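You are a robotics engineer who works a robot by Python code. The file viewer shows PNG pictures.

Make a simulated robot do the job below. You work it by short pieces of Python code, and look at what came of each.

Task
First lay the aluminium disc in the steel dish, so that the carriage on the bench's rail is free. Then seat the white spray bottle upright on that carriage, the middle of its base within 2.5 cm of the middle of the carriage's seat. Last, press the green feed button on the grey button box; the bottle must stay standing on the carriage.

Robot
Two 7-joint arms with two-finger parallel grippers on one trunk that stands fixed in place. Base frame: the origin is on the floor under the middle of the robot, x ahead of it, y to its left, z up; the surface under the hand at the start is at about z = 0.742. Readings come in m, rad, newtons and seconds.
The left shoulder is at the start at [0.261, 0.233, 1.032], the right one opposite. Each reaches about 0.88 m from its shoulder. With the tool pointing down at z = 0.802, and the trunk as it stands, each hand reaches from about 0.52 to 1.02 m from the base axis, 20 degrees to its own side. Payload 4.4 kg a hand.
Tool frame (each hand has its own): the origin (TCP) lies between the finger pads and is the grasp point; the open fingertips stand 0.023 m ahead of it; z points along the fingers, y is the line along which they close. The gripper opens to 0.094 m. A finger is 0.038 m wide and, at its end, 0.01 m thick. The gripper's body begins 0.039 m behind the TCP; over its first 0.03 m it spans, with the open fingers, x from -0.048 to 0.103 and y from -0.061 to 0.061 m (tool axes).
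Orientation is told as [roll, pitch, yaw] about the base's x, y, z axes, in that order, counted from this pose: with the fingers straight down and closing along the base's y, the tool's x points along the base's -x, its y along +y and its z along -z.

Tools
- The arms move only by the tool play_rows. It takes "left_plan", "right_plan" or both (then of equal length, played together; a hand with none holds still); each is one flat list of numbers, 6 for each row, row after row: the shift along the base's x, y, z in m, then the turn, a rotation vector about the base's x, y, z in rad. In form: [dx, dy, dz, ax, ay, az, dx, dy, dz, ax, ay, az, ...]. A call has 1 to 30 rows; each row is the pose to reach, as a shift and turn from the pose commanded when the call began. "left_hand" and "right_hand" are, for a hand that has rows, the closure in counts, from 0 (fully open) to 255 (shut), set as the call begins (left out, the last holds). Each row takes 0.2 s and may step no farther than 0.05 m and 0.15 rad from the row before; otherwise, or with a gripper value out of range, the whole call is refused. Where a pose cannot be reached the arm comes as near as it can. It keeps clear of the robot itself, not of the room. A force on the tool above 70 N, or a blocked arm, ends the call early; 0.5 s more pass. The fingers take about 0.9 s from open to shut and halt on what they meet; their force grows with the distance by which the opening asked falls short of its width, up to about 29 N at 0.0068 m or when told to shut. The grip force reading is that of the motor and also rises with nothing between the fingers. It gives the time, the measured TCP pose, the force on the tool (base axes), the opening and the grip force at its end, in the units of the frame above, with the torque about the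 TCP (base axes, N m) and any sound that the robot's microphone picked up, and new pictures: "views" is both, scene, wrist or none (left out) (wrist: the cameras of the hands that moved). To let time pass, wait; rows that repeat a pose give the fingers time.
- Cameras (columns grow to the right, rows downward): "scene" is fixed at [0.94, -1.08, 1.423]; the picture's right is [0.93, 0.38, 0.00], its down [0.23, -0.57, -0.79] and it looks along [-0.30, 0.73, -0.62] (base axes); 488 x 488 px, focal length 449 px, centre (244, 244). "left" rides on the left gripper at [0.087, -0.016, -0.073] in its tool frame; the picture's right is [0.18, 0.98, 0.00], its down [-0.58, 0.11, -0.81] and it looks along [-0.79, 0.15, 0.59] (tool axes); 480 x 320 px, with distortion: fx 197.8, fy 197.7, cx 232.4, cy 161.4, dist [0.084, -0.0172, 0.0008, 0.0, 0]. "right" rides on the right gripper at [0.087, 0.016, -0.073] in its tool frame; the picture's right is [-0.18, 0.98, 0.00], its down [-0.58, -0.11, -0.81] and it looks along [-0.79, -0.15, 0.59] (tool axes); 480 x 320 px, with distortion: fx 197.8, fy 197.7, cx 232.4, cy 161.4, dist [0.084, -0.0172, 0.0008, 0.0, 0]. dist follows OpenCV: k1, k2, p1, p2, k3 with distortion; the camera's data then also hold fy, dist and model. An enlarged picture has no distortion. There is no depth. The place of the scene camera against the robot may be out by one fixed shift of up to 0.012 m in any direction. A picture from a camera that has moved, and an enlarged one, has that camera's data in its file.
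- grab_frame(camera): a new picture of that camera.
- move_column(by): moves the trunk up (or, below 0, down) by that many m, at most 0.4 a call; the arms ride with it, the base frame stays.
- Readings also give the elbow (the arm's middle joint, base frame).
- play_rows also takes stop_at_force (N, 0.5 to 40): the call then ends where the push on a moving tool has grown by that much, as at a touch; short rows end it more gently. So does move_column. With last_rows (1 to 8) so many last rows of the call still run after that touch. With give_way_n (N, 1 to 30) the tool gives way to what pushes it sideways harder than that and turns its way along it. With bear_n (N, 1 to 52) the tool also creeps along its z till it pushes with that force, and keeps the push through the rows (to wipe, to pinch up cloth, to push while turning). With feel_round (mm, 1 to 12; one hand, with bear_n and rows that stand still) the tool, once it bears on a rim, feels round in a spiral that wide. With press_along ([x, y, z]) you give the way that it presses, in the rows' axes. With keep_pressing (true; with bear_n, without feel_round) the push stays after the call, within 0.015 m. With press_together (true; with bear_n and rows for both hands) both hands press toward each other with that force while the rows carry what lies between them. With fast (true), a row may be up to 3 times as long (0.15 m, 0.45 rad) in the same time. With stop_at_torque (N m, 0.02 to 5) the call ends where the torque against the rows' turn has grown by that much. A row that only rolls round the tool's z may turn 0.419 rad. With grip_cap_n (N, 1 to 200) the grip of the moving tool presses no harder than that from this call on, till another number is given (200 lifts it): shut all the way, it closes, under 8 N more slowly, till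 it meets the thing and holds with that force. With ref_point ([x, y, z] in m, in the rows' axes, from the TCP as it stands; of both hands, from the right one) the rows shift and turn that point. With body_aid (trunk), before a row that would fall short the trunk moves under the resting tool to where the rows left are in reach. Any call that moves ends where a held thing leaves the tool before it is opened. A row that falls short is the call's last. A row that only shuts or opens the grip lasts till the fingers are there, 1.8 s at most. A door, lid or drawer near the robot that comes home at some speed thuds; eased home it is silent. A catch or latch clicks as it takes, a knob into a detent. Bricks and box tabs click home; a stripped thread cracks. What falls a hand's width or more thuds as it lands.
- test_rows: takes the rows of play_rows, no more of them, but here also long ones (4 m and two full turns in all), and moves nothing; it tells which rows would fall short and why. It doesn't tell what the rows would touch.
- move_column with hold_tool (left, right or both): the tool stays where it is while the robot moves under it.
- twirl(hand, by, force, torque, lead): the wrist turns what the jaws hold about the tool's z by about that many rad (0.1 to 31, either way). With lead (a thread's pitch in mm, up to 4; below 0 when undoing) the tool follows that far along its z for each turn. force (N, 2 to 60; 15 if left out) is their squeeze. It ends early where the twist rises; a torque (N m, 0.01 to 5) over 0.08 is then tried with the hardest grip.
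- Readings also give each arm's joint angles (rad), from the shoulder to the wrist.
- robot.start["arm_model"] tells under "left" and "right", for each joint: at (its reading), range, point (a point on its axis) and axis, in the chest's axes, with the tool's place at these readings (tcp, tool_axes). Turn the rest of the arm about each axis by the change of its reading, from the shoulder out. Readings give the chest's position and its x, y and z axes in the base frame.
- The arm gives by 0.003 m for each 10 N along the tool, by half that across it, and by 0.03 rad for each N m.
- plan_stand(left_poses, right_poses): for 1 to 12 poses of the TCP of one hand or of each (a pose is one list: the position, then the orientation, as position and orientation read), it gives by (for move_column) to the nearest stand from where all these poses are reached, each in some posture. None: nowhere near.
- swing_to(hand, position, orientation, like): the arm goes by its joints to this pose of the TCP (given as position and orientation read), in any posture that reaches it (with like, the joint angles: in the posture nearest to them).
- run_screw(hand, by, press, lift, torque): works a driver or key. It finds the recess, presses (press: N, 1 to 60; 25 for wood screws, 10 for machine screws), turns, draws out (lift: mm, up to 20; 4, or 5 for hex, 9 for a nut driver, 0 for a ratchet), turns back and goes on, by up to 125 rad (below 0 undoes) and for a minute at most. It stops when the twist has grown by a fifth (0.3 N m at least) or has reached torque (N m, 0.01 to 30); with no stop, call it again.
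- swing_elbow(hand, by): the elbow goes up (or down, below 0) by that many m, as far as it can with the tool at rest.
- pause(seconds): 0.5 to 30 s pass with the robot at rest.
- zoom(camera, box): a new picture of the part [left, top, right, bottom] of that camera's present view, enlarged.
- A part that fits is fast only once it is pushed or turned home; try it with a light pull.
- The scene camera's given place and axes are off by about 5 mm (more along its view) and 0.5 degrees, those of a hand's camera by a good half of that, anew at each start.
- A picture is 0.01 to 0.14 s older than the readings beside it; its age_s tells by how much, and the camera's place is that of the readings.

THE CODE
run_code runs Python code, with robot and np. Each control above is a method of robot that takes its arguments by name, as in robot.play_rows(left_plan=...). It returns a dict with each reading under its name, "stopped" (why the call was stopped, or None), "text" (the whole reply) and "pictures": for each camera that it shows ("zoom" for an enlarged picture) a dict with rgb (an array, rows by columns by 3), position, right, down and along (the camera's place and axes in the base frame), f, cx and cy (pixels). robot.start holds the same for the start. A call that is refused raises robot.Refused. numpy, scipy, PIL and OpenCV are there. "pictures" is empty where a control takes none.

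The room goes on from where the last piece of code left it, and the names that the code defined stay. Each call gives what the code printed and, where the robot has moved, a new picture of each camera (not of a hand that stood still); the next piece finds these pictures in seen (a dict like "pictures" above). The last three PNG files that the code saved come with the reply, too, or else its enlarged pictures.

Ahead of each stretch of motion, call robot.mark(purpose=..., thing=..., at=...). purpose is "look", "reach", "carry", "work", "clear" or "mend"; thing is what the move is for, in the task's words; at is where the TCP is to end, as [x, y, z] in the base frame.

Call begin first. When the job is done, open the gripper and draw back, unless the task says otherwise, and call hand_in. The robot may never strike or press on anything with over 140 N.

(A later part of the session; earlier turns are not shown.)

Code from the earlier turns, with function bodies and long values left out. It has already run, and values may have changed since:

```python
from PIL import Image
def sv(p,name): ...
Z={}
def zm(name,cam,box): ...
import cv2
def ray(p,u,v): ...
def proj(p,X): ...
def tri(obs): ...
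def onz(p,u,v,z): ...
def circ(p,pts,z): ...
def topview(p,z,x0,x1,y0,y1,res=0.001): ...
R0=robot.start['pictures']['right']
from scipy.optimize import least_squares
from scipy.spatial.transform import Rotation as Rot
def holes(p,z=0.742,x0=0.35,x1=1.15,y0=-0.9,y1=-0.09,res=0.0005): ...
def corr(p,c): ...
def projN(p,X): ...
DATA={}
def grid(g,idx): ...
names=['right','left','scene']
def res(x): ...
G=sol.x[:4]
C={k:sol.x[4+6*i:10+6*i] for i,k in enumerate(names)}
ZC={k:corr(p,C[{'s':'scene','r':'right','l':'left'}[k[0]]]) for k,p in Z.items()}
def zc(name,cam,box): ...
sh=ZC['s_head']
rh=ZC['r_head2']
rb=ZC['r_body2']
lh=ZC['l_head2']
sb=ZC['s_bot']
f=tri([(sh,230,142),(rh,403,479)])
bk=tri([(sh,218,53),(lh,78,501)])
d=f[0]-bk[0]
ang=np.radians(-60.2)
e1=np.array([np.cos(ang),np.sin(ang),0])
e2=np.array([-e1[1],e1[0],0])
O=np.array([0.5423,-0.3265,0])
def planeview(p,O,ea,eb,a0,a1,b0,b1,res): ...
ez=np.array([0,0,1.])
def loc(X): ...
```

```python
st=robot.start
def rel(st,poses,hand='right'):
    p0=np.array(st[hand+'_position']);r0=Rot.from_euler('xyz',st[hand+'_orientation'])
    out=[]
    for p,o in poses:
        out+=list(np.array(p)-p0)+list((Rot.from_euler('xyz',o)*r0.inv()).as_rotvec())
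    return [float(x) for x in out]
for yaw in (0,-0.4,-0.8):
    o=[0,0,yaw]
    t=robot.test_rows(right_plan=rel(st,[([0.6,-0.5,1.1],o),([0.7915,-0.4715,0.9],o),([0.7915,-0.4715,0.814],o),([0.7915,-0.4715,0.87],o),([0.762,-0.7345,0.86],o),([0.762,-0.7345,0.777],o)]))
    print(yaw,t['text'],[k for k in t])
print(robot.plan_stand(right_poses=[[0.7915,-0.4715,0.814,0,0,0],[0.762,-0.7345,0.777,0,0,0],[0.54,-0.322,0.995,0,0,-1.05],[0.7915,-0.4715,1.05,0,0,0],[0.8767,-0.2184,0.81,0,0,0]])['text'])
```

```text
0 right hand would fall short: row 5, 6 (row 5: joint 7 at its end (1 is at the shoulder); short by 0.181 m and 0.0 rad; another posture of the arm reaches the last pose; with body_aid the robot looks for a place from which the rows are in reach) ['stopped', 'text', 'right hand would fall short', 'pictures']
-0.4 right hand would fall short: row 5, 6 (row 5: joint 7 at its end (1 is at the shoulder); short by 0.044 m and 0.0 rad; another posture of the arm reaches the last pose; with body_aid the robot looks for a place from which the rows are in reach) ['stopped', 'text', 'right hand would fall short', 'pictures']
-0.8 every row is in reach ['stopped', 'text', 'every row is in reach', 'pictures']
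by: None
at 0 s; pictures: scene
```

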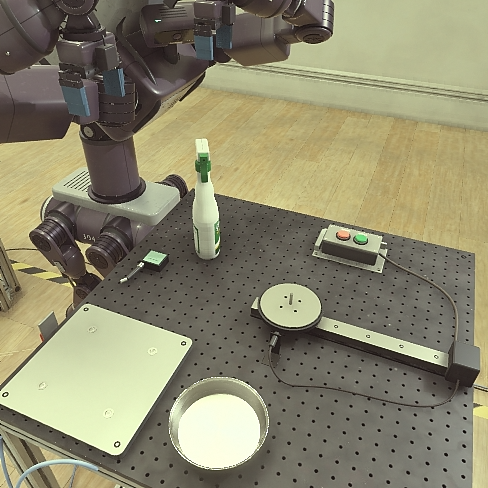

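```python
AM=robot.start['arm_model']
def fk(q,hand='right',s=None):
    s=s or robot.start;m=AM[hand];cp=np.array(s['chest position']);ca=np.array(s['chest axes']).T
    Rm=np.eye(3);t=np.zeros(3);pts=[]
    for i in range(7):
        p=np.array(m['point'][i]);a=np.array(m['axis'][i]);a=a/np.linalg.norm(a)
        pts.append(cp+ca@(Rm@p+t))
        Ri=Rot.from_rotvec(a*(q[i]-m['at'][i])).as_matrix()
        t=Rm@(p-Ri@p)+t;Rm=Rm@Ri
    return cp+ca@(Rm@np.array(m['tcp'])+t),ca@Rm@np.array(m['tool_axes']).T,np.array(pts)
q0=np.array(st['right_joint angles']);print(*[x.round(3) for x in fk(q0)],sep='\n')
RT0=np.diag([-1.,1,-1])
def ik(p,o,qs,hand='right',s=None):
    Rt=Rot.from_euler('xyz',o).as_matrix()@RT0;rg=np.array(AM[hand]['range'])
    def f(q):
        P,Rm,_=fk(q,hand,s);return np.r_[(P-p)*100,Rot.from_matrix(Rm@Rt.T).as_rotvec()*30,(q-qs)*0.1]
    r=least_squares(f,np.clip(qs,rg[:,0]+1e-3,rg[:,1]-1e-3),bounds=(rg[:,0],rg[:,1]));return r.x,np.linalg.norm(r.fun[:3])/100
def sim(q,poses,p0,o0,n=6):
    for p,o in poses:
        for t in np.linspace(0,1,n+1)[1:]:
            q,e=ik(np.array(p0)*(1-t)+np.array(p)*t,np.array(o0)*(1-t)+np.array(o)*t,q)
        p0,o0=p,o;pts=fk(q)[2];print(p,np.round(o,2),'q',q.round(2),'err',round(e,4),'elb',pts[3].round(2),'wr',pts[5].round(2))
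    return q
o=[0,0,-0.8];ob=[0,0,-1.05]
seq=[([0.6,-0.52,1.1],[0,0,-0.5]),([0.7915,-0.4715,0.9],o),([0.7915,-0.4715,0.814],o),([0.7915,-0.4715,0.87],o),([0.762,-0.7345,0.86],ob),([0.762,-0.7345,0.777],ob),([0.762,-0.7345,0.86],ob),([0.6,-0.45,1.07],ob),([0.54,-0.322,1.07],ob),([0.54,-0.322,0.995],ob),([0.54,-0.322,1.07],ob),([0.7915,-0.4715,1.07],[0,0,0]),([0.7915,-0.4715,1.03],[0,0,0]),([0.7915,-0.4715,1.11],[0,0,0]),([0.8767,-0.2184,1.0],[0,0,0]),([0.8767,-0.2184,0.81],[0,0,0])]
sim(q0,seq,st['right_position'],st['right_orientation'])
print(robot.test_rows(right_plan=rel(st,seq))['text'])
```

```text
[ 0.387 -0.427  1.123]
[[-1.    -0.    -0.002]
 [-0.     1.    -0.001]
 [ 0.002 -0.001 -1.   ]]
[[ 0.226 -0.171  1.012]
 [ 0.262 -0.234  1.026]
 [ 0.211 -0.332  1.049]
 [ 0.112 -0.564  1.125]
 [ 0.202 -0.537  1.19 ]
 [ 0.387 -0.427  1.285]
 [ 0.387 -0.427  1.23 ]]
[0.6, -0.52, 1.1] [ 0.   0.  -0.5] q [ 2.04  2.1  -0.88  1.78 -1.19  1.91 -2.33] err 0.0 elb [ 0.28 -0.59  1.14] wr [ 0.6  -0.52  1.26]
[0.7915, -0.4715, 0.9] [ 0.   0.  -0.8] q [ 1.91  1.59 -1.05  1.44 -1.49  1.6  -2.  ] err 0.0 elb [ 0.46 -0.56  1.05] wr [ 0.79 -0.47  1.06]
[0.7915, -0.4715, 0.814] [ 0.   0.  -0.8] q [ 1.78  1.55 -1.1   1.44 -1.52  1.43 -2.  ] err 0.0 elb [ 0.46 -0.56  1.02] wr [ 0.79 -0.47  0.98]
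[0.7915, -0.4715, 0.87] [ 0.   0.  -0.8] q [ 1.86  1.58 -1.07  1.45 -1.5   1.54 -2.  ] err 0.0 elb [ 0.46 -0.56  1.04] wr [ 0.79 -0.47  1.03]
[0.762, -0.7345, 0.86] [ 0.    0.   -1.05] q [ 1.84  1.53 -1.11  0.59 -1.47  1.55 -2.56] err 0.0 elb [ 0.47 -0.55  1.03] wr [ 0.76 -0.73  1.02]
[0.762, -0.7345, 0.777] [ 0.    0.   -1.05] q [ 1.71  1.45 -1.1   0.53 -1.41  1.42 -2.6 ] err 0.0 elb [ 0.48 -0.54  0.99] wr [ 0.76 -0.73  0.94]
[0.762, -0.7345, 0.86] [ 0.    0.   -1.05] q [ 1.84  1.53 -1.1   0.59 -1.47  1.55 -2.56] err 0.0 elb [ 0.47 -0.55  1.03] wr [ 0.76 -0.73  1.02]
[0.6, -0.45, 1.07] [ 0.    0.   -1.05] q [ 1.97  2.07 -0.82  1.96 -1.14  1.81 -1.57] err 0.0 elb [ 0.3  -0.59  1.14] wr [ 0.6  -0.45  1.23]
[0.54, -0.322, 1.07] [ 0.    0.   -1.05] q [ 2.05  1.92 -0.68  2.28 -0.99  1.84 -1.07] err 0.0 elb [ 0.34 -0.59  1.12] wr [ 0.54 -0.32  1.23]
[0.54, -0.322, 0.995] [ 0.    0.   -1.05] q [ 1.94  2.   -0.8   2.39 -1.12  1.62 -1.12] err 0.0 elb [ 0.32 -0.59  1.13] wr [ 0.54 -0.32  1.16]
[0.54, -0.322, 1.07] [ 0.    0.   -1.05] q [ 2.06  1.92 -0.68  2.28 -0.99  1.84 -1.07] err 0.0 elb [ 0.34 -0.59  1.12] wr [ 0.54 -0.32  1.23]
[0.7915, -0.4715, 1.07] [0 0 0] q [ 2.17  1.52 -0.9   1.28 -1.56  2.01 -2.85] err 0.0 elb [ 0.48 -0.53  1.09] wr [ 0.79 -0.47  1.23]
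[0.7915, -0.4715, 1.03] [0 0 0] q [ 2.08  1.55 -0.91  1.34 -1.53  1.92 -2.83] err 0.0 elb [ 0.47 -0.54  1.07] wr [ 0.79 -0.47  1.19]
[0.7915, -0.4715, 1.11] [0 0 0] q [ 2.44  1.52 -1.18  1.21 -1.49  2.01 -2.88] err 0.0 elb [ 0.48 -0.52  1.12] wr [ 0.79 -0.47  1.27]
[0.8767, -0.2184, 1.0] [0 0 0] q [ 2.36  1.08 -1.23  1.2  -1.5   1.79 -2.47] err 0.0 elb [ 0.59 -0.4   1.09] wr [ 0.88 -0.22  1.16]
[0.8767, -0.2184, 0.81] [0 0 0] q [ 2.09  1.05 -1.29  1.27 -1.6   1.49 -2.45] err 0.0 elb [ 0.59 -0.41  1.  ] wr [ 0.88 -0.22  0.97]
every row is in reach
at 0 s; pictures: scene
```

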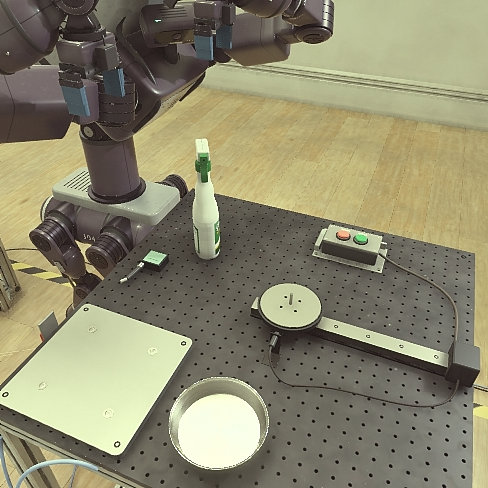

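```python
from scipy.interpolate import PchipInterpolator
CMD={'p':np.array(st['right_position'],float),'o':np.array(st['right_orientation'],float)}
def path(wps,vmax=0.042,wmax=0.12,nmin=3):
    P=np.array([np.r_[CMD['p'],CMD['o']]]+[np.r_[p,o] for p,o in wps])
    cost=lambda A:np.maximum(np.linalg.norm(np.diff(A[:,:3],axis=0),axis=1)/vmax,np.linalg.norm(np.diff(A[:,3:],axis=0),axis=1)/wmax)+1e-9
    s=np.r_[0,np.cumsum(cost(P))]
    D=PchipInterpolator(s,P)(np.linspace(0,s[-1],400));sd=np.r_[0,np.cumsum(cost(D))];L=sd[-1]
    n=nmin
    while True:
        k=np.arange(n)+0.5;v=np.minimum(1,np.minimum(k+0.3,n-k+0.1)/2.6)
        if v.sum()>=L:break
        n+=1
    u=np.cumsum(v)/v.sum()*L
    return np.array([np.interp(u,sd,D[:,i]) for i in range(6)]).T
def rows(T):
    return rel({'right_position':CMD['p'],'right_orientation':CMD['o']},[(t[:3],t[3:]) for t in T])
def show(r):
    print({k:r[k] for k in r if k in('stopped','time','right_position','right_orientation','right_wrist_force','right_ft_torque','right_gripper_width','right_finger_force','right_joint angles','right_elbow','chest position') or 'sound' in k})
def go(wps,vmax=0.042,wmax=0.12,nmin=3,hold=0,**kw):
    global last
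    T=path(wps,vmax,wmax,nmin)
    if hold:T=np.vstack([T]+[T[-1:]]*hold)
    pl=rows(T);t=robot.test_rows(right_plan=pl)
    if 'every row' not in t['text']:
        print('NOT RUN',t['text']);return None
    r=robot.play_rows(right_plan=pl,**kw);last=r
    if r['stopped']:CMD['p']=np.array(r['right_position']);CMD['o']=np.array(r['right_orientation'])
    else:CMD['p']=T[-1,:3].copy();CMD['o']=T[-1,3:].copy()
    print(len(T),'rows');show(r);return r
PIN=np.array([0.7914,-0.4712]);o1=[0,0,-0.9]
robot.mark(purpose='reach',thing='aluminium disc',at=[*PIN,0.814])
r=go([([0.62,-0.51,1.075],[0,0,-0.5]),([0.775,-0.478,0.94],[0,0,-0.85]),([*PIN,0.865],o1)],right_hand=150)
print(r['text'])
```

```text
16 rows
{'stopped': None, 'time': 3.8, 'right_position': [0.7899, -0.4708, 0.8661], 'right_orientation': [0.001, -0.006, -0.9], 'right_wrist_force': [-0.9, 0.5, 0.4], 'right_ft_torque': [0.01, 0.02, 0.04], 'right_gripper_width': 0.0389, 'right_finger_force': 0.1, 'right_joint angles': [1.826, 1.581, -1.038, 1.456, -1.511, 1.532, -1.897], 'right_elbow': [0.4534, -0.5569, 1.0376], 'chest position': [0.212, -0.0003, 1.0286]}
time: 3.8
left_position: [0.4535, -0.0738, 1.1335]
left_orientation: [0.0, 0.0, -0.001]
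left_wrist_force: [-0.5, 0.3, 1.2]
left_ft_torque: [0.01, -0.02, -0.02]
left_gripper_width: 0.094
left_finger_force: 0.0
left_joint angles: [2.587, 0.522, -0.812, 1.988, -1.058, 1.974, -0.932]
left_elbow: [0.6148, 0.1942, 1.1464]
right_position: [0.7899, -0.4708, 0.8661]
right_orientation: [0.001, -0.006, -0.9]
right_wrist_force: [-0.9, 0.5, 0.4]
right_ft_torque: [0.01, 0.02, 0.04]
right_gripper_width: 0.0389
right_finger_force: 0.1
right_joint angles: [1.826, 1.581, -1.038, 1.456, -1.511, 1.532, -1.897]
right_elbow: [0.4534, -0.5569, 1.0376]
right joints allow a turn about the tool's z of: [4.887, -1.047]
trunk travel left (down, up): [-0.036, 0.352]
chest position: [0.212, -0.0003, 1.0286]
chest axes: [[0.7167, 0.0, -0.6974], [0.0, 1.0, -0.0001], [0.6974, 0.0001, 0.7167]]
at 4 s; pictures: scene, right
```

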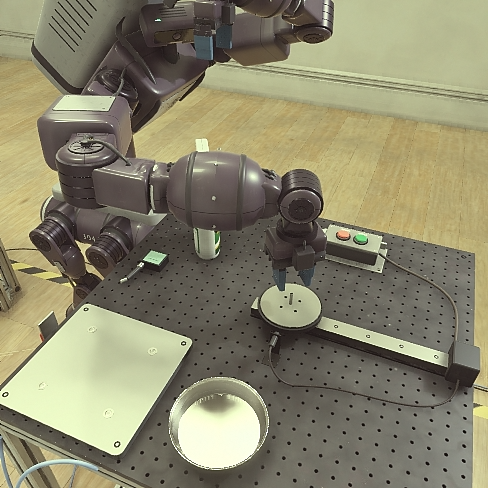

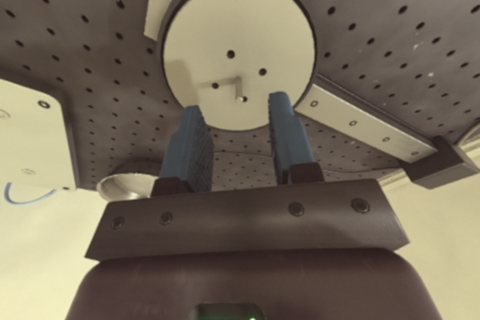

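```python
def camR(p):return np.array([p['right'],p['down'],p['along']]).T
Cr_loc=np.r_[camR(R0).T@C['right'][:3],camR(R0).T@C['right'][3:]]
def zc(name,cam,box):
    z=robot.zoom(camera=cam,box=box); p=z['pictures']['zoom']; Z[name]=p
    c=C[cam] if cam!='right' else np.r_[camR(p)@Cr_loc[:3],camR(p)@Cr_loc[3:]]
    ZC[name]=corr(p,c)
    im=Image.fromarray(p['rgb']);im=im.resize((im.width*2,im.height*2),Image.LANCZOS);im.save(name+'.png')
    q=dict(ZC[name]);q['f']*=2;q['cx']=q['cx']*2+0.5;q['cy']=q['cy']*2+0.5;q['rgb']=np.array(im);ZC[name+'2']=q
    return q
def overlay(q,name,pts=(),circles=()):
    im=q['rgb'].copy()
    for X in pts:
        u,v=proj(q,X);cv2.drawMarker(im,(int(round(u)),int(round(v))),(255,0,0),0,12,1)
    for (x,y,z,rr) in circles:
        for a in np.linspace(0,2*np.pi,72):
            u,v=proj(q,[x+rr*np.cos(a),y+rr*np.sin(a),z]);cv2.circle(im,(int(round(u)),int(round(v))),1,(255,0,0),-1)
    Image.fromarray(im).save(name+'.png')
q=zc('r_pin','right',[150,10,330,130]);overlay(q,'r_pin',[[*PIN,0.788],[*PIN,0.8148]],[(*PIN,0.788,0.058)])
q=zc('r_dish','right',[85,155,175,215]);overlay(q,'r_dish',[],[(0.7619,-0.7346,0.776,0.0756)])
q=zc('s_pin','scene',[245,245,340,340]);P=np.array(last['right_position']);ey=Rot.from_euler('xyz',last['right_orientation']).apply([0,1,0])
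overlay(q,'s_pin',[P+ey*0.0195-[0,0,0.023],P-ey*0.0195-[0,0,0.023]])
```

```text
at 4 s; pictures: r_pin.png, r_dish.png, s_pin.png
```

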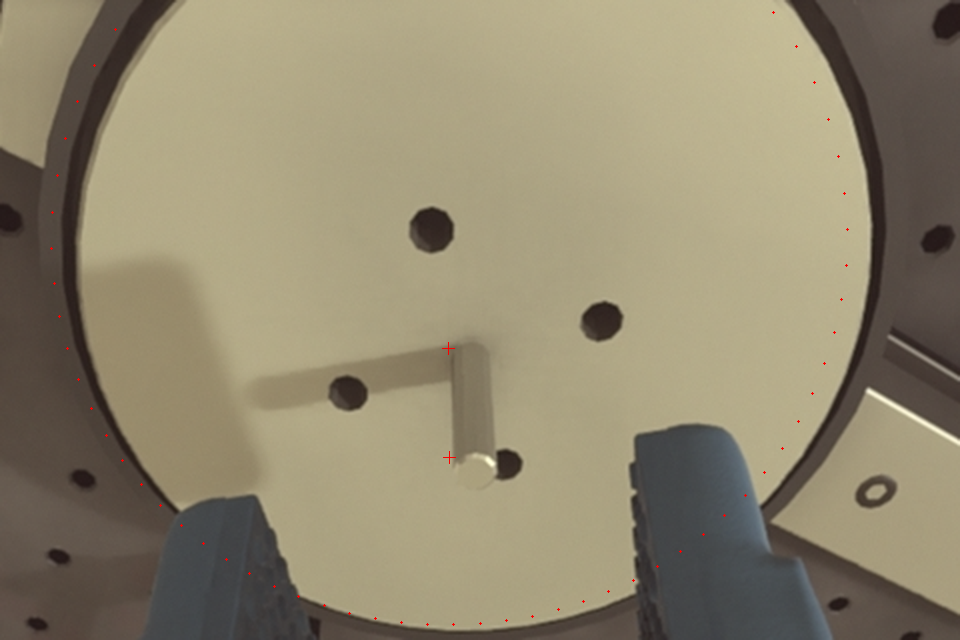

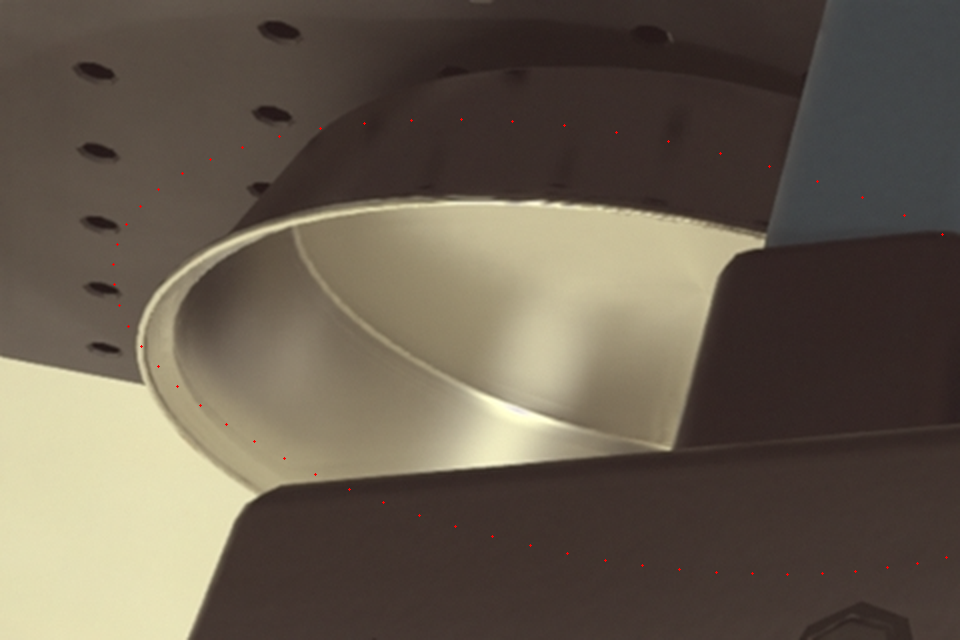

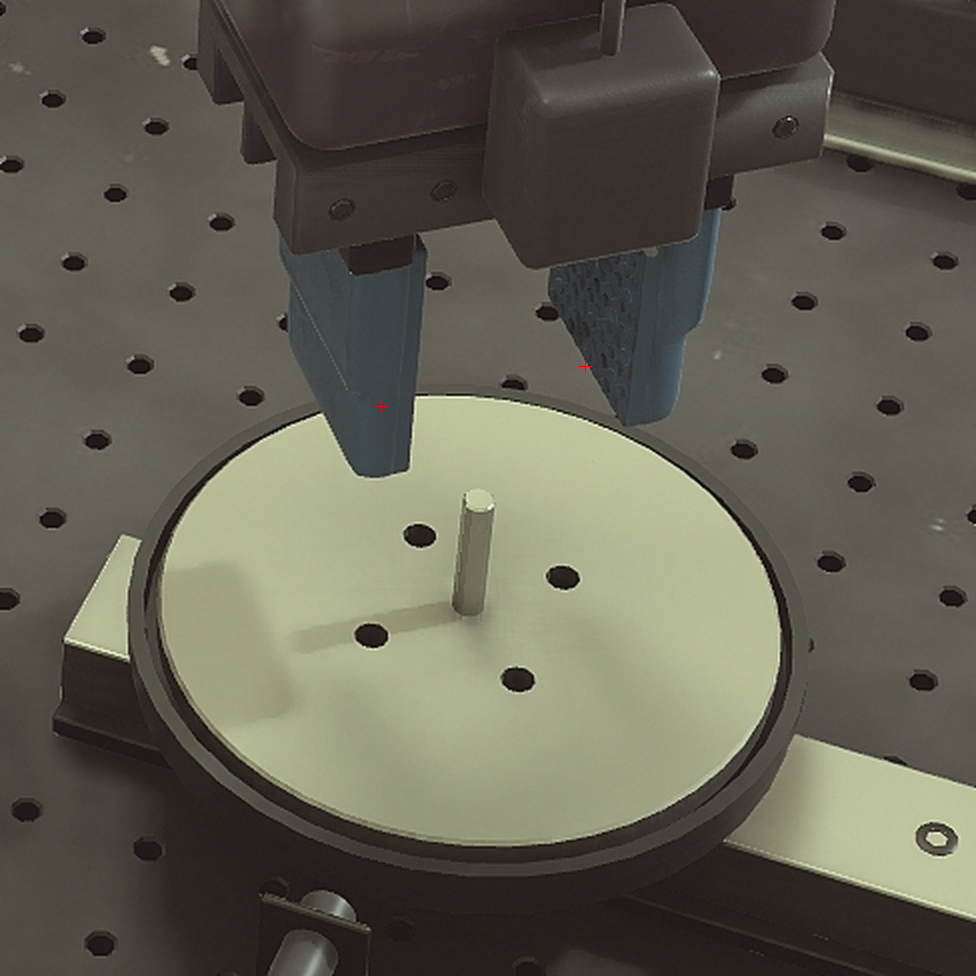

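```python
def gdata(p,pc,**kw):
    hs=holes(pc,**kw)
    if not hs:return None
    P=np.array([h[0][:2] for h in hs]);uv=np.array([h[1] for h in hs])
    idx=np.round((P-G[:2])/0.025);e=grid(G,idx)[:,:2]-P
    ok=(np.linalg.norm(e-np.median(e,0),axis=1)<0.003)&(np.linalg.norm(P-pc['position'][:2],axis=1)<2.0*(pc['position'][2]-0.742))
    print(len(P),ok.sum(),np.median(e,0).round(4))
    return (p,idx[ok],uv[ok])
RD=list(DATA['right'])
for n,bx in (('r_g1',[0,0,170,150]),('r_g2',[310,0,480,150])):
    zc(n,'right',bx);RD.append(gdata(Z[n],ZC[n]))
def rc(p,cl):return corr(p,np.r_[camR(p)@cl[:3],camR(p)@cl[3:]])
Rt=Rot.from_euler('xyz',last['right_orientation']).as_matrix()@RT0;Pt=np.array(last['right_position'])
FING=[(Z['r_pin'],Pt,Rt,(259/2,496/2),(634/2,436/2))]
def fmid(p,Pt,Rt,a,b):
    out=[]
    for u,v in(a,b):
        o,d=ray(p,u,v);o=Rt.T@(o-Pt);d=Rt.T@d;out.append(o+d*(0.023-o[2])/d[2])
    return np.array(out)
print('fingers raw',fmid(*FING[0]).round(4));print('fingers scene',fmid(ZC['s_pin2'],Pt,Rt,(410,470),(622,425)).round(4))
def res(x):
    g=x[:4];r=[[(g[2]-0.742)/0.001]]
    for i,k in enumerate(names):
        c=x[4+6*i:10+6*i]
        r.append(c[:3]/(0.008 if k=='scene' else 0.002));r.append(c[3:]/(0.007 if k=='scene' else 0.004))
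        for p,idx,uv in (DATA[k] if k!='right' else RD):
            r.append(((projN(corr(p,c) if k!='right' else rc(p,c),grid(g,idx))-uv)/2).ravel())
    for f in FING:r.append([fmid(rc(f[0],x[4:10]),*f[1:])[:,1].mean()/0.0004])
    return np.concatenate(r)
x0=np.r_[G,Cr_loc,C['left'],C['scene']]
sol=least_squares(res,x0,loss='soft_l1',x_scale=0.001);G=sol.x[:4];Cr_loc=sol.x[4:10];C['left']=sol.x[10:16];C['scene']=sol.x[16:]
print(sol.x.round(4),np.std(sol.fun)*2)
def cc(k):
    p=Z[k];return rc(p,Cr_loc) if k[0]=='r' else corr(p,C['scene' if k[0]=='s' else 'left'])
def cc2(k):
    q=cc(k);q['f']*=2;q['cx']=q['cx']*2+0.5;q['cy']=q['cy']*2+0.5;q['rgb']=cv2.resize(q['rgb'],None,fx=2,fy=2,interpolation=cv2.INTER_CUBIC);return q
print('fingers',fmid(cc('r_pin'),*FING[0][1:]).round(4));print('fingers scene',fmid(cc2('s_pin'),Pt,Rt,(410,470),(622,425)).round(4))
print('pin top',tri([(cc2('s_pin'),479,500),(cc2('r_pin'),476,471)]))
hh=[tri([(cc2('s_pin'),*a),(cc2('r_pin'),*b)]) for a,b in [((419,535),(431,230)),((563,577),(601,321)),((371,635),(348,393)),((517,679),(506,464))]];print(hh,np.mean([h[0] for h in hh],0))
sp=[(53,245),(245,65),(433,230),(240,417)];rp=[(137,345),(180,271),(300,212),(470,197),(620,207),(750,232),(170,420),(250,488)]
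def dres(x):return [np.linalg.norm(onz_(p,u,v,x[2])[:2]-x[:2])-x[3] for p,L in((cc('s_dish'),sp),(cc2('r_dish'),rp)) for u,v in L]
def onz_(p,u,v,z):
    o,d=ray(p,u,v);return o+d*(z-o[2])/d[2]
s2=least_squares(dres,[0.76,-0.74,0.785,0.075]);print('dish',s2.x.round(4),s2.fun.round(4))
for z in (0.744,0.748,0.752):print('dishbot',circ(cc('s_dish'),[(90,270),(245,130),(401,260),(140,168),(360,174)],z)[:2],[np.linalg.norm(onz(cc2('r_dish'),*q,z)[:2]-s2.x[:2]).round(4) for q in [(297,235),(380,335),(515,410),(660,447)]])
```

```text
32 32 [-0.0034 -0.0002]
25 24 [-0.0034 -0.0015]
fingers raw [[ 0.0167 -0.017   0.023 ]
 [ 0.0169  0.024   0.023 ]]
fingers scene [[-0.0167 -0.0202  0.023 ]
 [-0.0161  0.0201  0.023 ]]
[-3.700e-03 -1.310e-02  7.418e-01 -5.000e-04 -3.300e-03  7.000e-04
  1.400e-03  4.700e-03  3.000e-04 -1.200e-03  1.900e-03 -3.600e-03
  3.200e-03  1.400e-03 -3.600e-03  3.500e-03 -3.200e-03  1.090e-02
 -1.300e-02  4.400e-03 -8.000e-03  3.400e-03] 0.30201500281530047
fingers [[ 0.0167 -0.0202  0.023 ]
 [ 0.0169  0.0205  0.023 ]]
fingers scene [[-0.0194 -0.0198  0.023 ]
 [-0.0187  0.0205  0.023 ]]
pin top (array([ 0.7935, -0.4736,  0.8161]), [0.0, 0.0])
[(array([ 0.7791, -0.4595,  0.7886]), [0.0001, 0.0001]), (array([ 0.8075, -0.4595,  0.7885]), [0.0001, 0.0001]), (array([ 0.7792, -0.4878,  0.7886]), [0.0, 0.0]), (array([ 0.8076, -0.4877,  0.7885]), [0.0002, 0.0002])] [ 0.79335  -0.473625  0.78855 ]
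dish [ 0.7663 -0.7408  0.7841  0.0748] [-0.0005 -0.0004  0.0001 -0.0001  0.0001 -0.0005  0.0007  0.0002  0.0001
 -0.0003  0.0001  0.0004]
dishbot (array([ 0.7637, -0.7359]), np.float64(0.0641)) [np.float64(0.0725), np.float64(0.0812), np.float64(0.0882), np.float64(0.0888)]
dishbot (array([ 0.7648, -0.7378]), np.float64(0.0637)) [np.float64(0.0685), np.float64(0.0743), np.float64(0.0797), np.float64(0.0799)]
dishbot (array([ 0.7658, -0.7399]), np.float64(0.0633)) [np.float64(0.0651), np.float64(0.0677), np.float64(0.0713), np.float64(0.071)]
at 4 s; pictures: r_g1.png, r_g2.png
```

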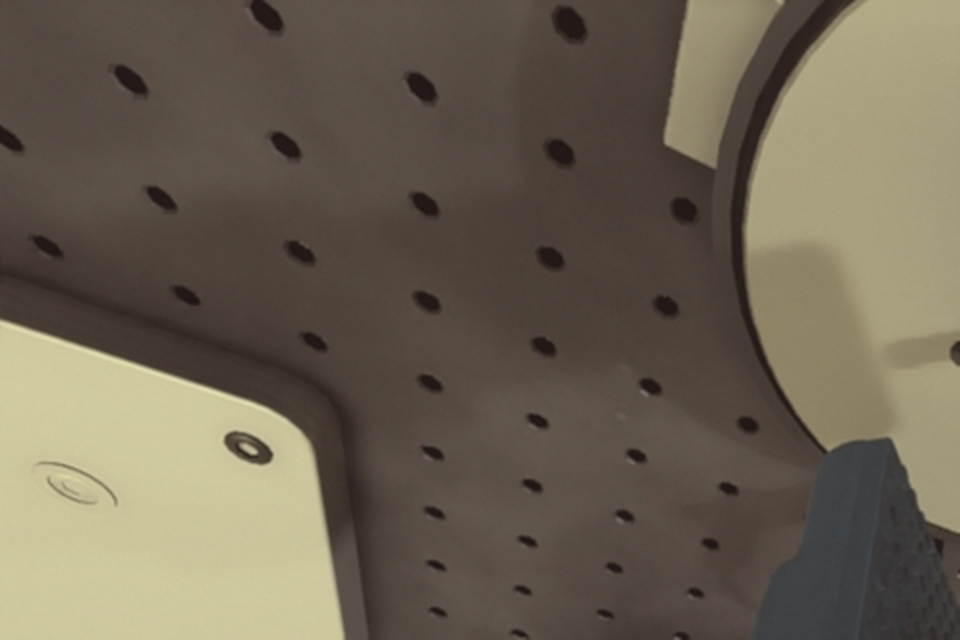

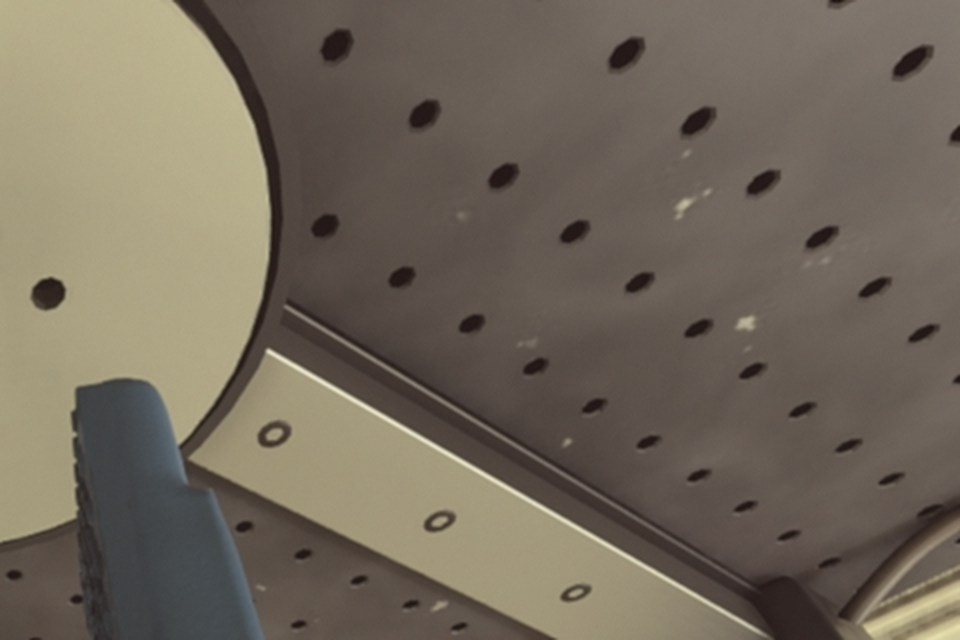

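```python
PIN=np.array([0.7934,-0.4736]);DISH=np.array([0.7661,-0.7405])
off=np.array(last['right_position'])-CMD['p'];print(off)
robot.mark(purpose='reach',thing='aluminium disc',at=[*PIN,0.8146])
r=go([(np.r_[PIN,0.8146]-off,o1)],vmax=0.025)
if not r['stopped']:
    r=last=robot.play_rows(right_plan=[0]*6,right_hand=255);show(r)
```

```text
[-0.0015  0.0004  0.0011]
5 rows
{'stopped': None, 'time': 5.3, 'right_position': [0.793, -0.473, 0.8139], 'right_orientation': [0.001, -0.004, -0.9], 'right_wrist_force': [-0.8, -0.3, -0.1], 'right_ft_torque': [0.02, 0.0, 0.0], 'right_gripper_width': 0.0389, 'right_finger_force': 0.0, 'right_joint angles': [1.751, 1.543, -1.056, 1.429, -1.536, 1.442, -1.908], 'right_elbow': [0.4605, -0.5533, 1.0185], 'chest position': [0.2123, -0.0004, 1.0285]}
{'stopped': None, 'time': 6.0, 'right_position': [0.7932, -0.473, 0.8141], 'right_orientation': [0.001, -0.004, -0.9], 'right_wrist_force': [0.7, -0.8, 0.7], 'right_ft_torque': [-0.02, 0.0, 0.01], 'right_gripper_width': 0.0053, 'right_finger_force': 29.5, 'right_joint angles': [1.751, 1.543, -1.056, 1.429, -1.538, 1.442, -1.908], 'right_elbow': [0.4605, -0.5533, 1.0185], 'chest position': [0.2123, -0.0004, 1.0285]}
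at 6 s; pictures: scene, right
```

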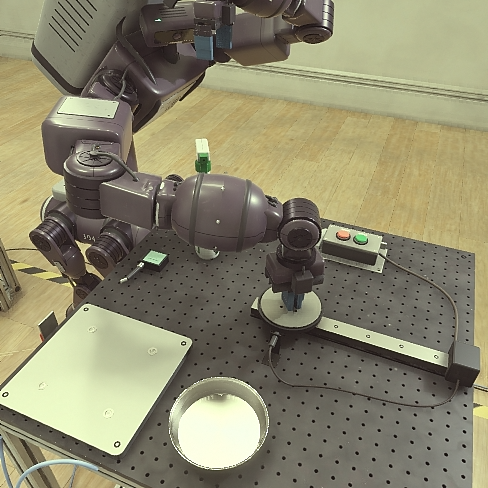

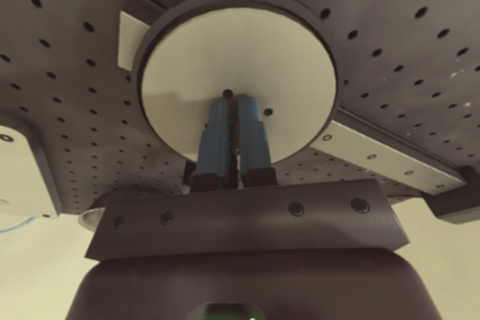

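```python
o2=[0,0,-1.05]
robot.mark(purpose='carry',thing='aluminium disc',at=[*DISH,0.779])
c=CMD['p'].copy()
r=go([([c[0],c[1],0.84],o1),([0.79,-0.51,0.872],[0,0,-0.92]),([0.77,-0.70,0.868],[0,0,-1.03]),([DISH[0]+0.0005,DISH[1]-0.0005,0.835],o2)],vmax=0.035)
q=zc('s_d2','scene',[150,330,300,480]);overlay(q,'s_d2',[],[(*DISH,0.784,0.075),(*last['right_position'][:2],last['right_position'][2]-0.0255,0.058)])
q=zc('s_seat','scene',[245,260,340,355])
q=zc('r_d2','right',[90,0,390,200]);overlay(q,'r_d2',[],[(*DISH,0.784,0.075),(*last['right_position'][:2],last['right_position'][2]-0.0255,0.058)])
```

```text
12 rows
{'stopped': None, 'time': 8.8, 'right_position': [0.7671, -0.7398, 0.8351], 'right_orientation': [0.001, -0.001, -1.048], 'right_wrist_force': [0.2, 0.4, -1.4], 'right_ft_torque': [-0.05, 0.04, 0.0], 'right_gripper_width': 0.0053, 'right_finger_force': 29.0, 'right_joint angles': [1.813, 1.461, -1.051, 0.483, -1.513, 1.527, -2.621], 'right_elbow': [0.4833, -0.5357, 1.0103], 'chest position': [0.2111, 0.0005, 1.0268]}
at 9 s; pictures: scene, right, s_d2.png, s_seat.png, r_d2.png
```

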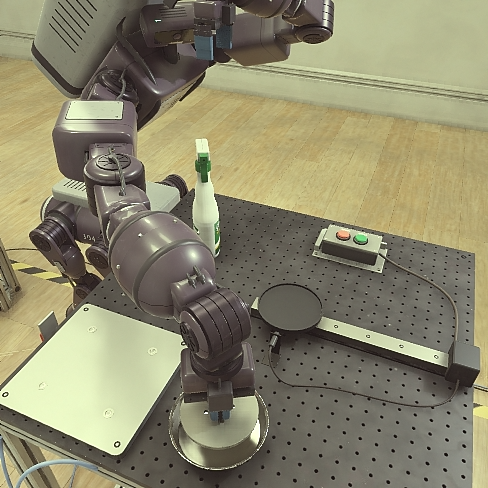

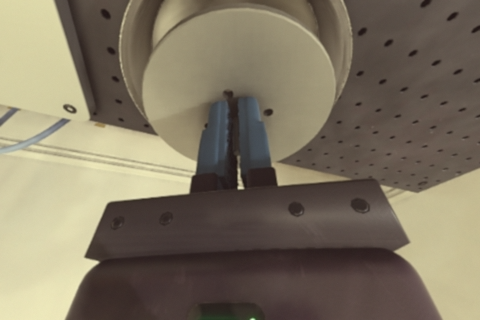

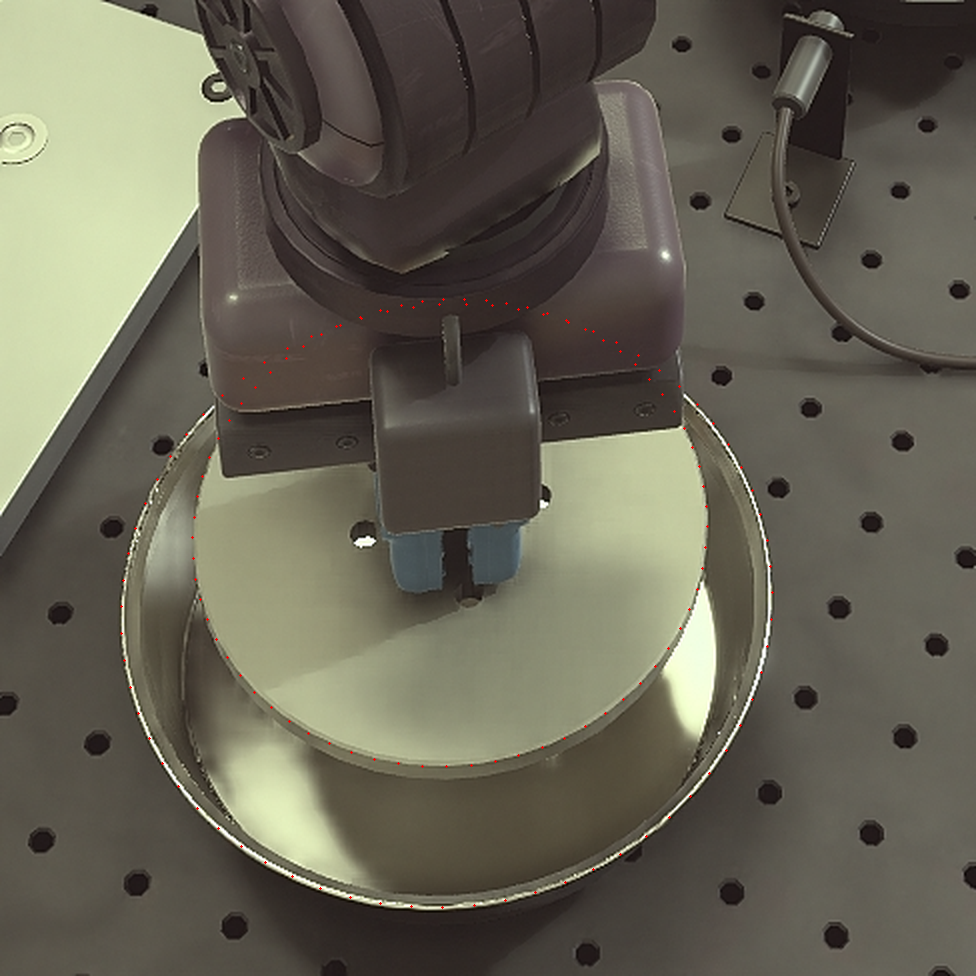

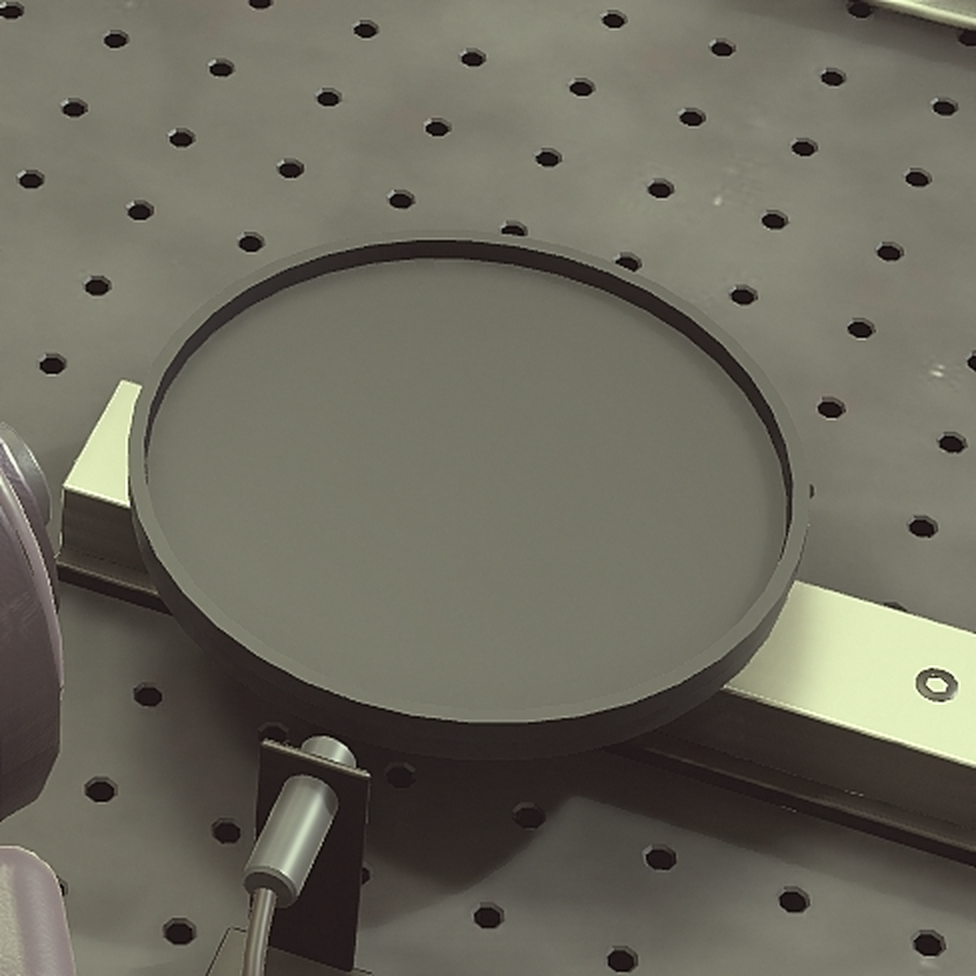

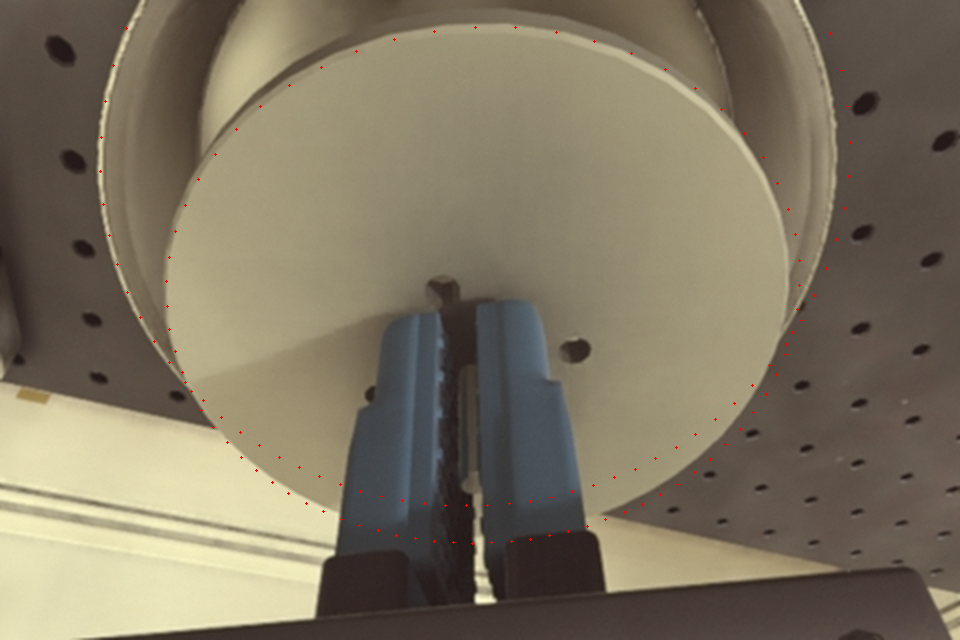

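```python
def cfit(obs,x0,r=None,tilt=True):
    def f(x):
        n=np.array([x[4],x[5],1.]) if tilt else np.array([0,0,1.]);n/=np.linalg.norm(n);out=[]
        for p,L in obs:
            for u,v in L:
                o,d=ray(p,u,v);X=o+d*((x[:3]-o)@n)/(d@n);out.append(np.linalg.norm(X-x[:3])-x[3])
        if r:out.append((x[3]-r)*3)
        return out
    s=least_squares(f,x0,x_scale=0.001);return s.x.round(4),s.fun.round(4)
rd=cc2('r_d2');sd=cc2('s_d2')
print('disc',cfit([(rd,[(166,290),(200,172),(300,78),(480,24),(650,66),(750,155),(790,280),(765,375),(700,458),(620,507),(320,504),(230,441),(185,372)]),(sd,[(196,530),(235,665),(330,745),(450,766),(600,718),(690,600),(707,520)])],[0.767,-0.74,0.81,0.058,0,0],r=0.058))
print('dish',cfit([(rd,[(98,150),(122,30),(120,280),(165,358),(837,160),(810,20),(820,265)]),(cc('s_dish'),sp),(cc2('r_dish'),rp)],[0.767,-0.74,0.784,0.075],tilt=False))
print('floor',cfit([(rd,[(201,130),(212,60),(242,3),(731,110),(720,55),(697,3)]),(cc('s_dish'),[(90,270),(245,130),(401,260),(140,168),(360,174)]),(cc2('r_dish'),[(297,235),(380,335),(515,410),(660,447)])],[0.767,-0.74,0.75,0.064],tilt=False))
ss=cc2('s_seat')
for z in(0.786,0.788,0.79):print(z,circ(ss,[(145,470),(450,239),(793,500),(490,722),(250,291),(700,327)],z))
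for z in(0.78,0.782,0.784):print(z,[np.linalg.norm(onz(ss,*q,z)[:2]-PIN).round(4) for q in[(450,258),(250,308),(700,345)]])
```

```text
disc (array([ 0.7668, -0.7398,  0.8081,  0.0577,  0.0056,  0.0029]), array([ 0.0004,  0.0002, -0.0002,  0.0001, -0.0005, -0.0008, -0.0005,
       -0.0005,  0.0001,  0.0001, -0.0004,  0.0001,  0.    , -0.0007,
       -0.0006,  0.    , -0.0003,  0.0001, -0.0002,  0.0008, -0.0009]))
dish (array([ 0.7656, -0.7412,  0.7839,  0.0746]), array([ 0.0004,  0.0007,  0.0004, -0.0001, -0.0008, -0.0004, -0.0003,
       -0.0009,  0.0001,  0.0012,  0.0001, -0.0002, -0.0008,  0.0004,
        0.0001,  0.0001, -0.0001, -0.0001,  0.0003]))
floor (array([ 0.7661, -0.7416,  0.7552,  0.0631]), array([ 0.0003,  0.001 ,  0.0008, -0.0009, -0.0003,  0.0002, -0.0011,
       -0.0007,  0.0008,  0.0003,  0.    , -0.0005, -0.0009,  0.0009,
        0.0001]))
0.786 (array([ 0.7941, -0.4749]), np.float64(0.061), array([-0.0007,  0.001 , -0.0009,  0.0008, -0.0003, -0.    ]))
0.788 (array([ 0.7945, -0.4768]), np.float64(0.0608), array([-0.0007,  0.0009, -0.0008,  0.0008, -0.0003, -0.0001]))
0.79 (array([ 0.795 , -0.4788]), np.float64(0.0606), array([-0.0007,  0.001 , -0.0009,  0.0009, -0.0003, -0.    ]))
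0.78 [np.float64(0.0614), np.float64(0.0604), np.float64(0.0615)]
0.782 [np.float64(0.0593), np.float64(0.0589), np.float64(0.0599)]
0.784 [np.float64(0.0572), np.float64(0.0575), np.float64(0.0583)]
at 9 s; pictures: none, as the robot has not moved
```

```python
DISH=np.array([0.7658,-0.7413])
robot.mark(purpose='carry',thing='aluminium disc',at=[*DISH,0.787])
c=CMD['p'].copy();d=DISH-[0.7668,-0.7398]
T=np.array([np.r_[c[:2]+d*min(1,(i+1)/4),z,o2] for i,z in enumerate(list(np.arange(0.830,0.794,-0.005))+list(np.arange(0.792,0.773,-0.003)))])
r=last=robot.play_rows(right_plan=rows(T),stop_at_force=3);show(r)
CMD['p']=np.array(r['right_position']);CMD['o']=np.array(o2,float)
q=zc('r_d3','right',[90,0,390,200]);q=zc('s_d3','scene',[150,338,300,488])
```

```text
{'stopped': "stopped in row 12 (right hand): the force on the tool changed by as much as was asked; the commanded pose now lies on the row's line, as far along as the tool got", 'time': 11.8, 'right_position': [0.7645, -0.7418, 0.7877], 'right_orientation': [0.001, -0.001, -1.048], 'right_wrist_force': [-0.2, -0.7, -2.2], 'right_ft_torque': [0.02, -0.03, -0.01], 'right_gripper_width': 0.0054, 'right_finger_force': 29.0, 'right_joint angles': [1.74, 1.41, -1.04, 0.429, -1.485, 1.457, -2.653], 'right_elbow': [0.4915, -0.5318, 0.9873], 'chest position': [0.211, 0.0005, 1.0268]}
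at 12 s; pictures: scene, right, r_d3.png, s_d3.png
```

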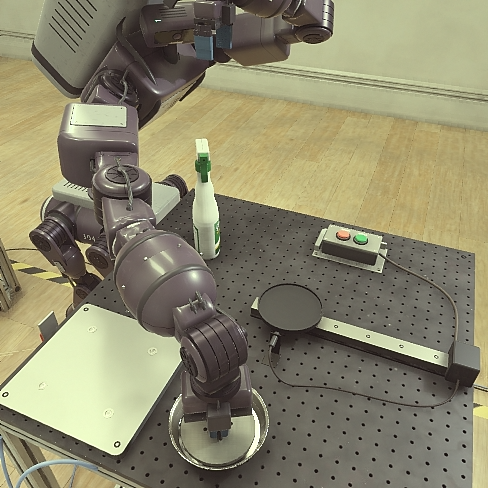

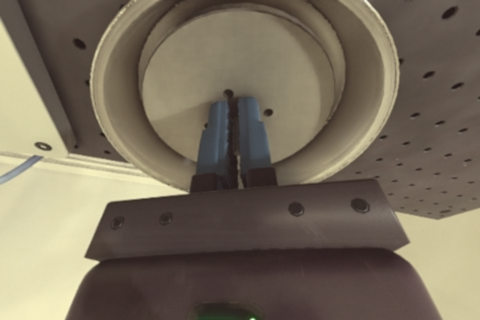

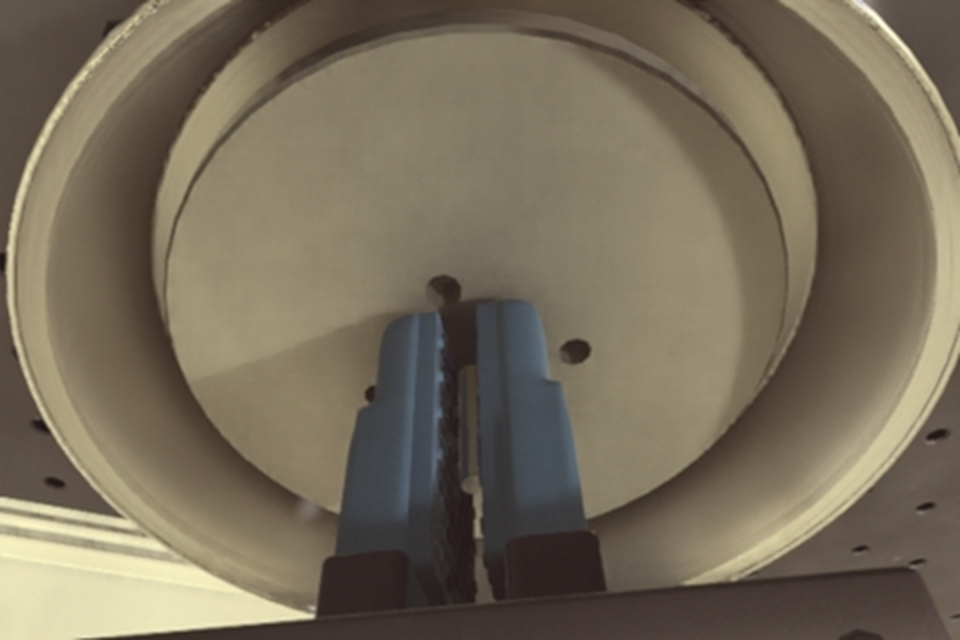

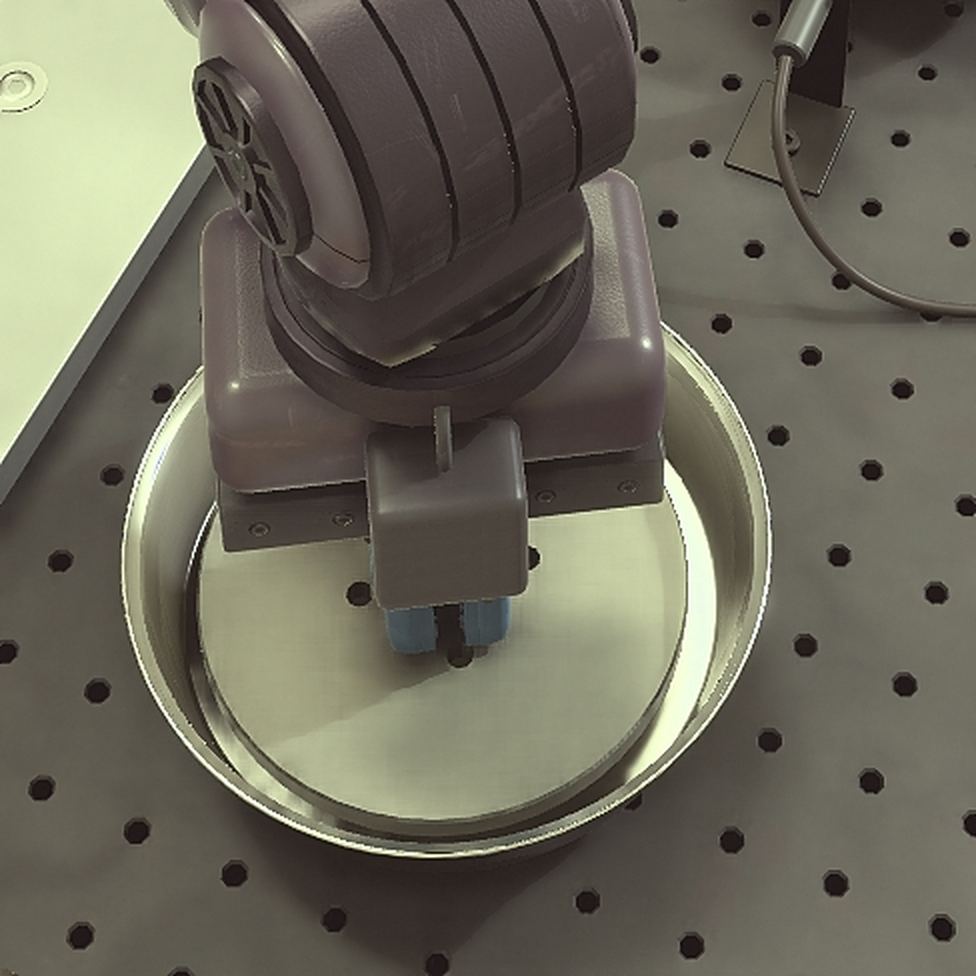

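```python
f=tri([(cc('s_head'),230,142),(cc2('r_head'),403,479)]);bk=tri([(cc('s_head'),218,53),(cc2('l_head'),78,501)]);print(f,bk)
d=f[0]-bk[0];ang=np.arctan2(d[1],d[0]);e1=np.array([np.cos(ang),np.sin(ang),0]);e2=np.array([-e1[1],e1[0],0])
la=onz(cc2('r_body'),292,395,0.8274);lb=onz(cc2('r_body'),588,194,0.8274)
BC=f[0]+e1*(((la+lb)/2-f[0])@e1);BC[2]=0;print(BC,ang)
ob=[0,0,ang]
c=CMD['p'].copy()
robot.mark(purpose='clear',thing='aluminium disc',at=[c[0],c[1],0.85])
r=robot.play_rows(right_plan=[0]*6,right_hand=165);show(r)
robot.mark(purpose='reach',thing='white spray bottle',at=[BC[0],BC[1],0.995])
r=go([([c[0]-0.002,c[1]+0.003,0.84],o2),([0.72,-0.655,0.95],o2),([0.63,-0.48,1.045],ob),([BC[0],BC[1],1.052],ob)],right_hand=85)
q=zc('s_d4','scene',[150,338,300,488])
q=zc('s_b4','scene',[160,100,250,190]);overlay(q,'s_b4',[f[0],bk[0]])
q=zc('r_b4','right',[90,0,390,200]);overlay(q,'r_b4',[f[0],bk[0]])
```

```text
(array([ 0.5619, -0.3606,  1.0126]), [0.0002, 0.0002]) (array([ 0.5296, -0.3042,  1.0094]), [0.0002, 0.0002])
[ 0.54168143 -0.32529574  0.        ] -1.0506960143646884
{'stopped': None, 'time': 12.5, 'right_position': [0.7646, -0.7417, 0.7875], 'right_orientation': [-0.001, -0.001, -1.048], 'right_wrist_force': [0.2, 0.3, 0.0], 'right_ft_torque': [0.0, -0.01, 0.0], 'right_gripper_width': 0.0334, 'right_finger_force': 0.0, 'right_joint angles': [1.742, 1.407, -1.042, 0.424, -1.485, 1.457, -2.655], 'right_elbow': [0.4906, -0.5301, 0.9862], 'chest position': [0.2109, 0.0006, 1.0269]}
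17 rows
{'stopped': None, 'time': 16.4, 'right_position': [0.5403, -0.3248, 1.0524], 'right_orientation': [-0.001, -0.003, -1.048], 'right_wrist_force': [0.4, 0.4, -0.4], 'right_ft_torque': [0.0, -0.04, -0.01], 'right_gripper_width': 0.0624, 'right_finger_force': 0.0, 'right_joint angles': [1.958, 1.958, -0.644, 2.302, -1.021, 1.78, -1.105], 'right_elbow': [0.3348, -0.5883, 1.126], 'chest position': [0.2109, 0.0006, 1.0269]}
at 16 s; pictures: scene, right, s_d4.png, s_b4.png, r_b4.png
```

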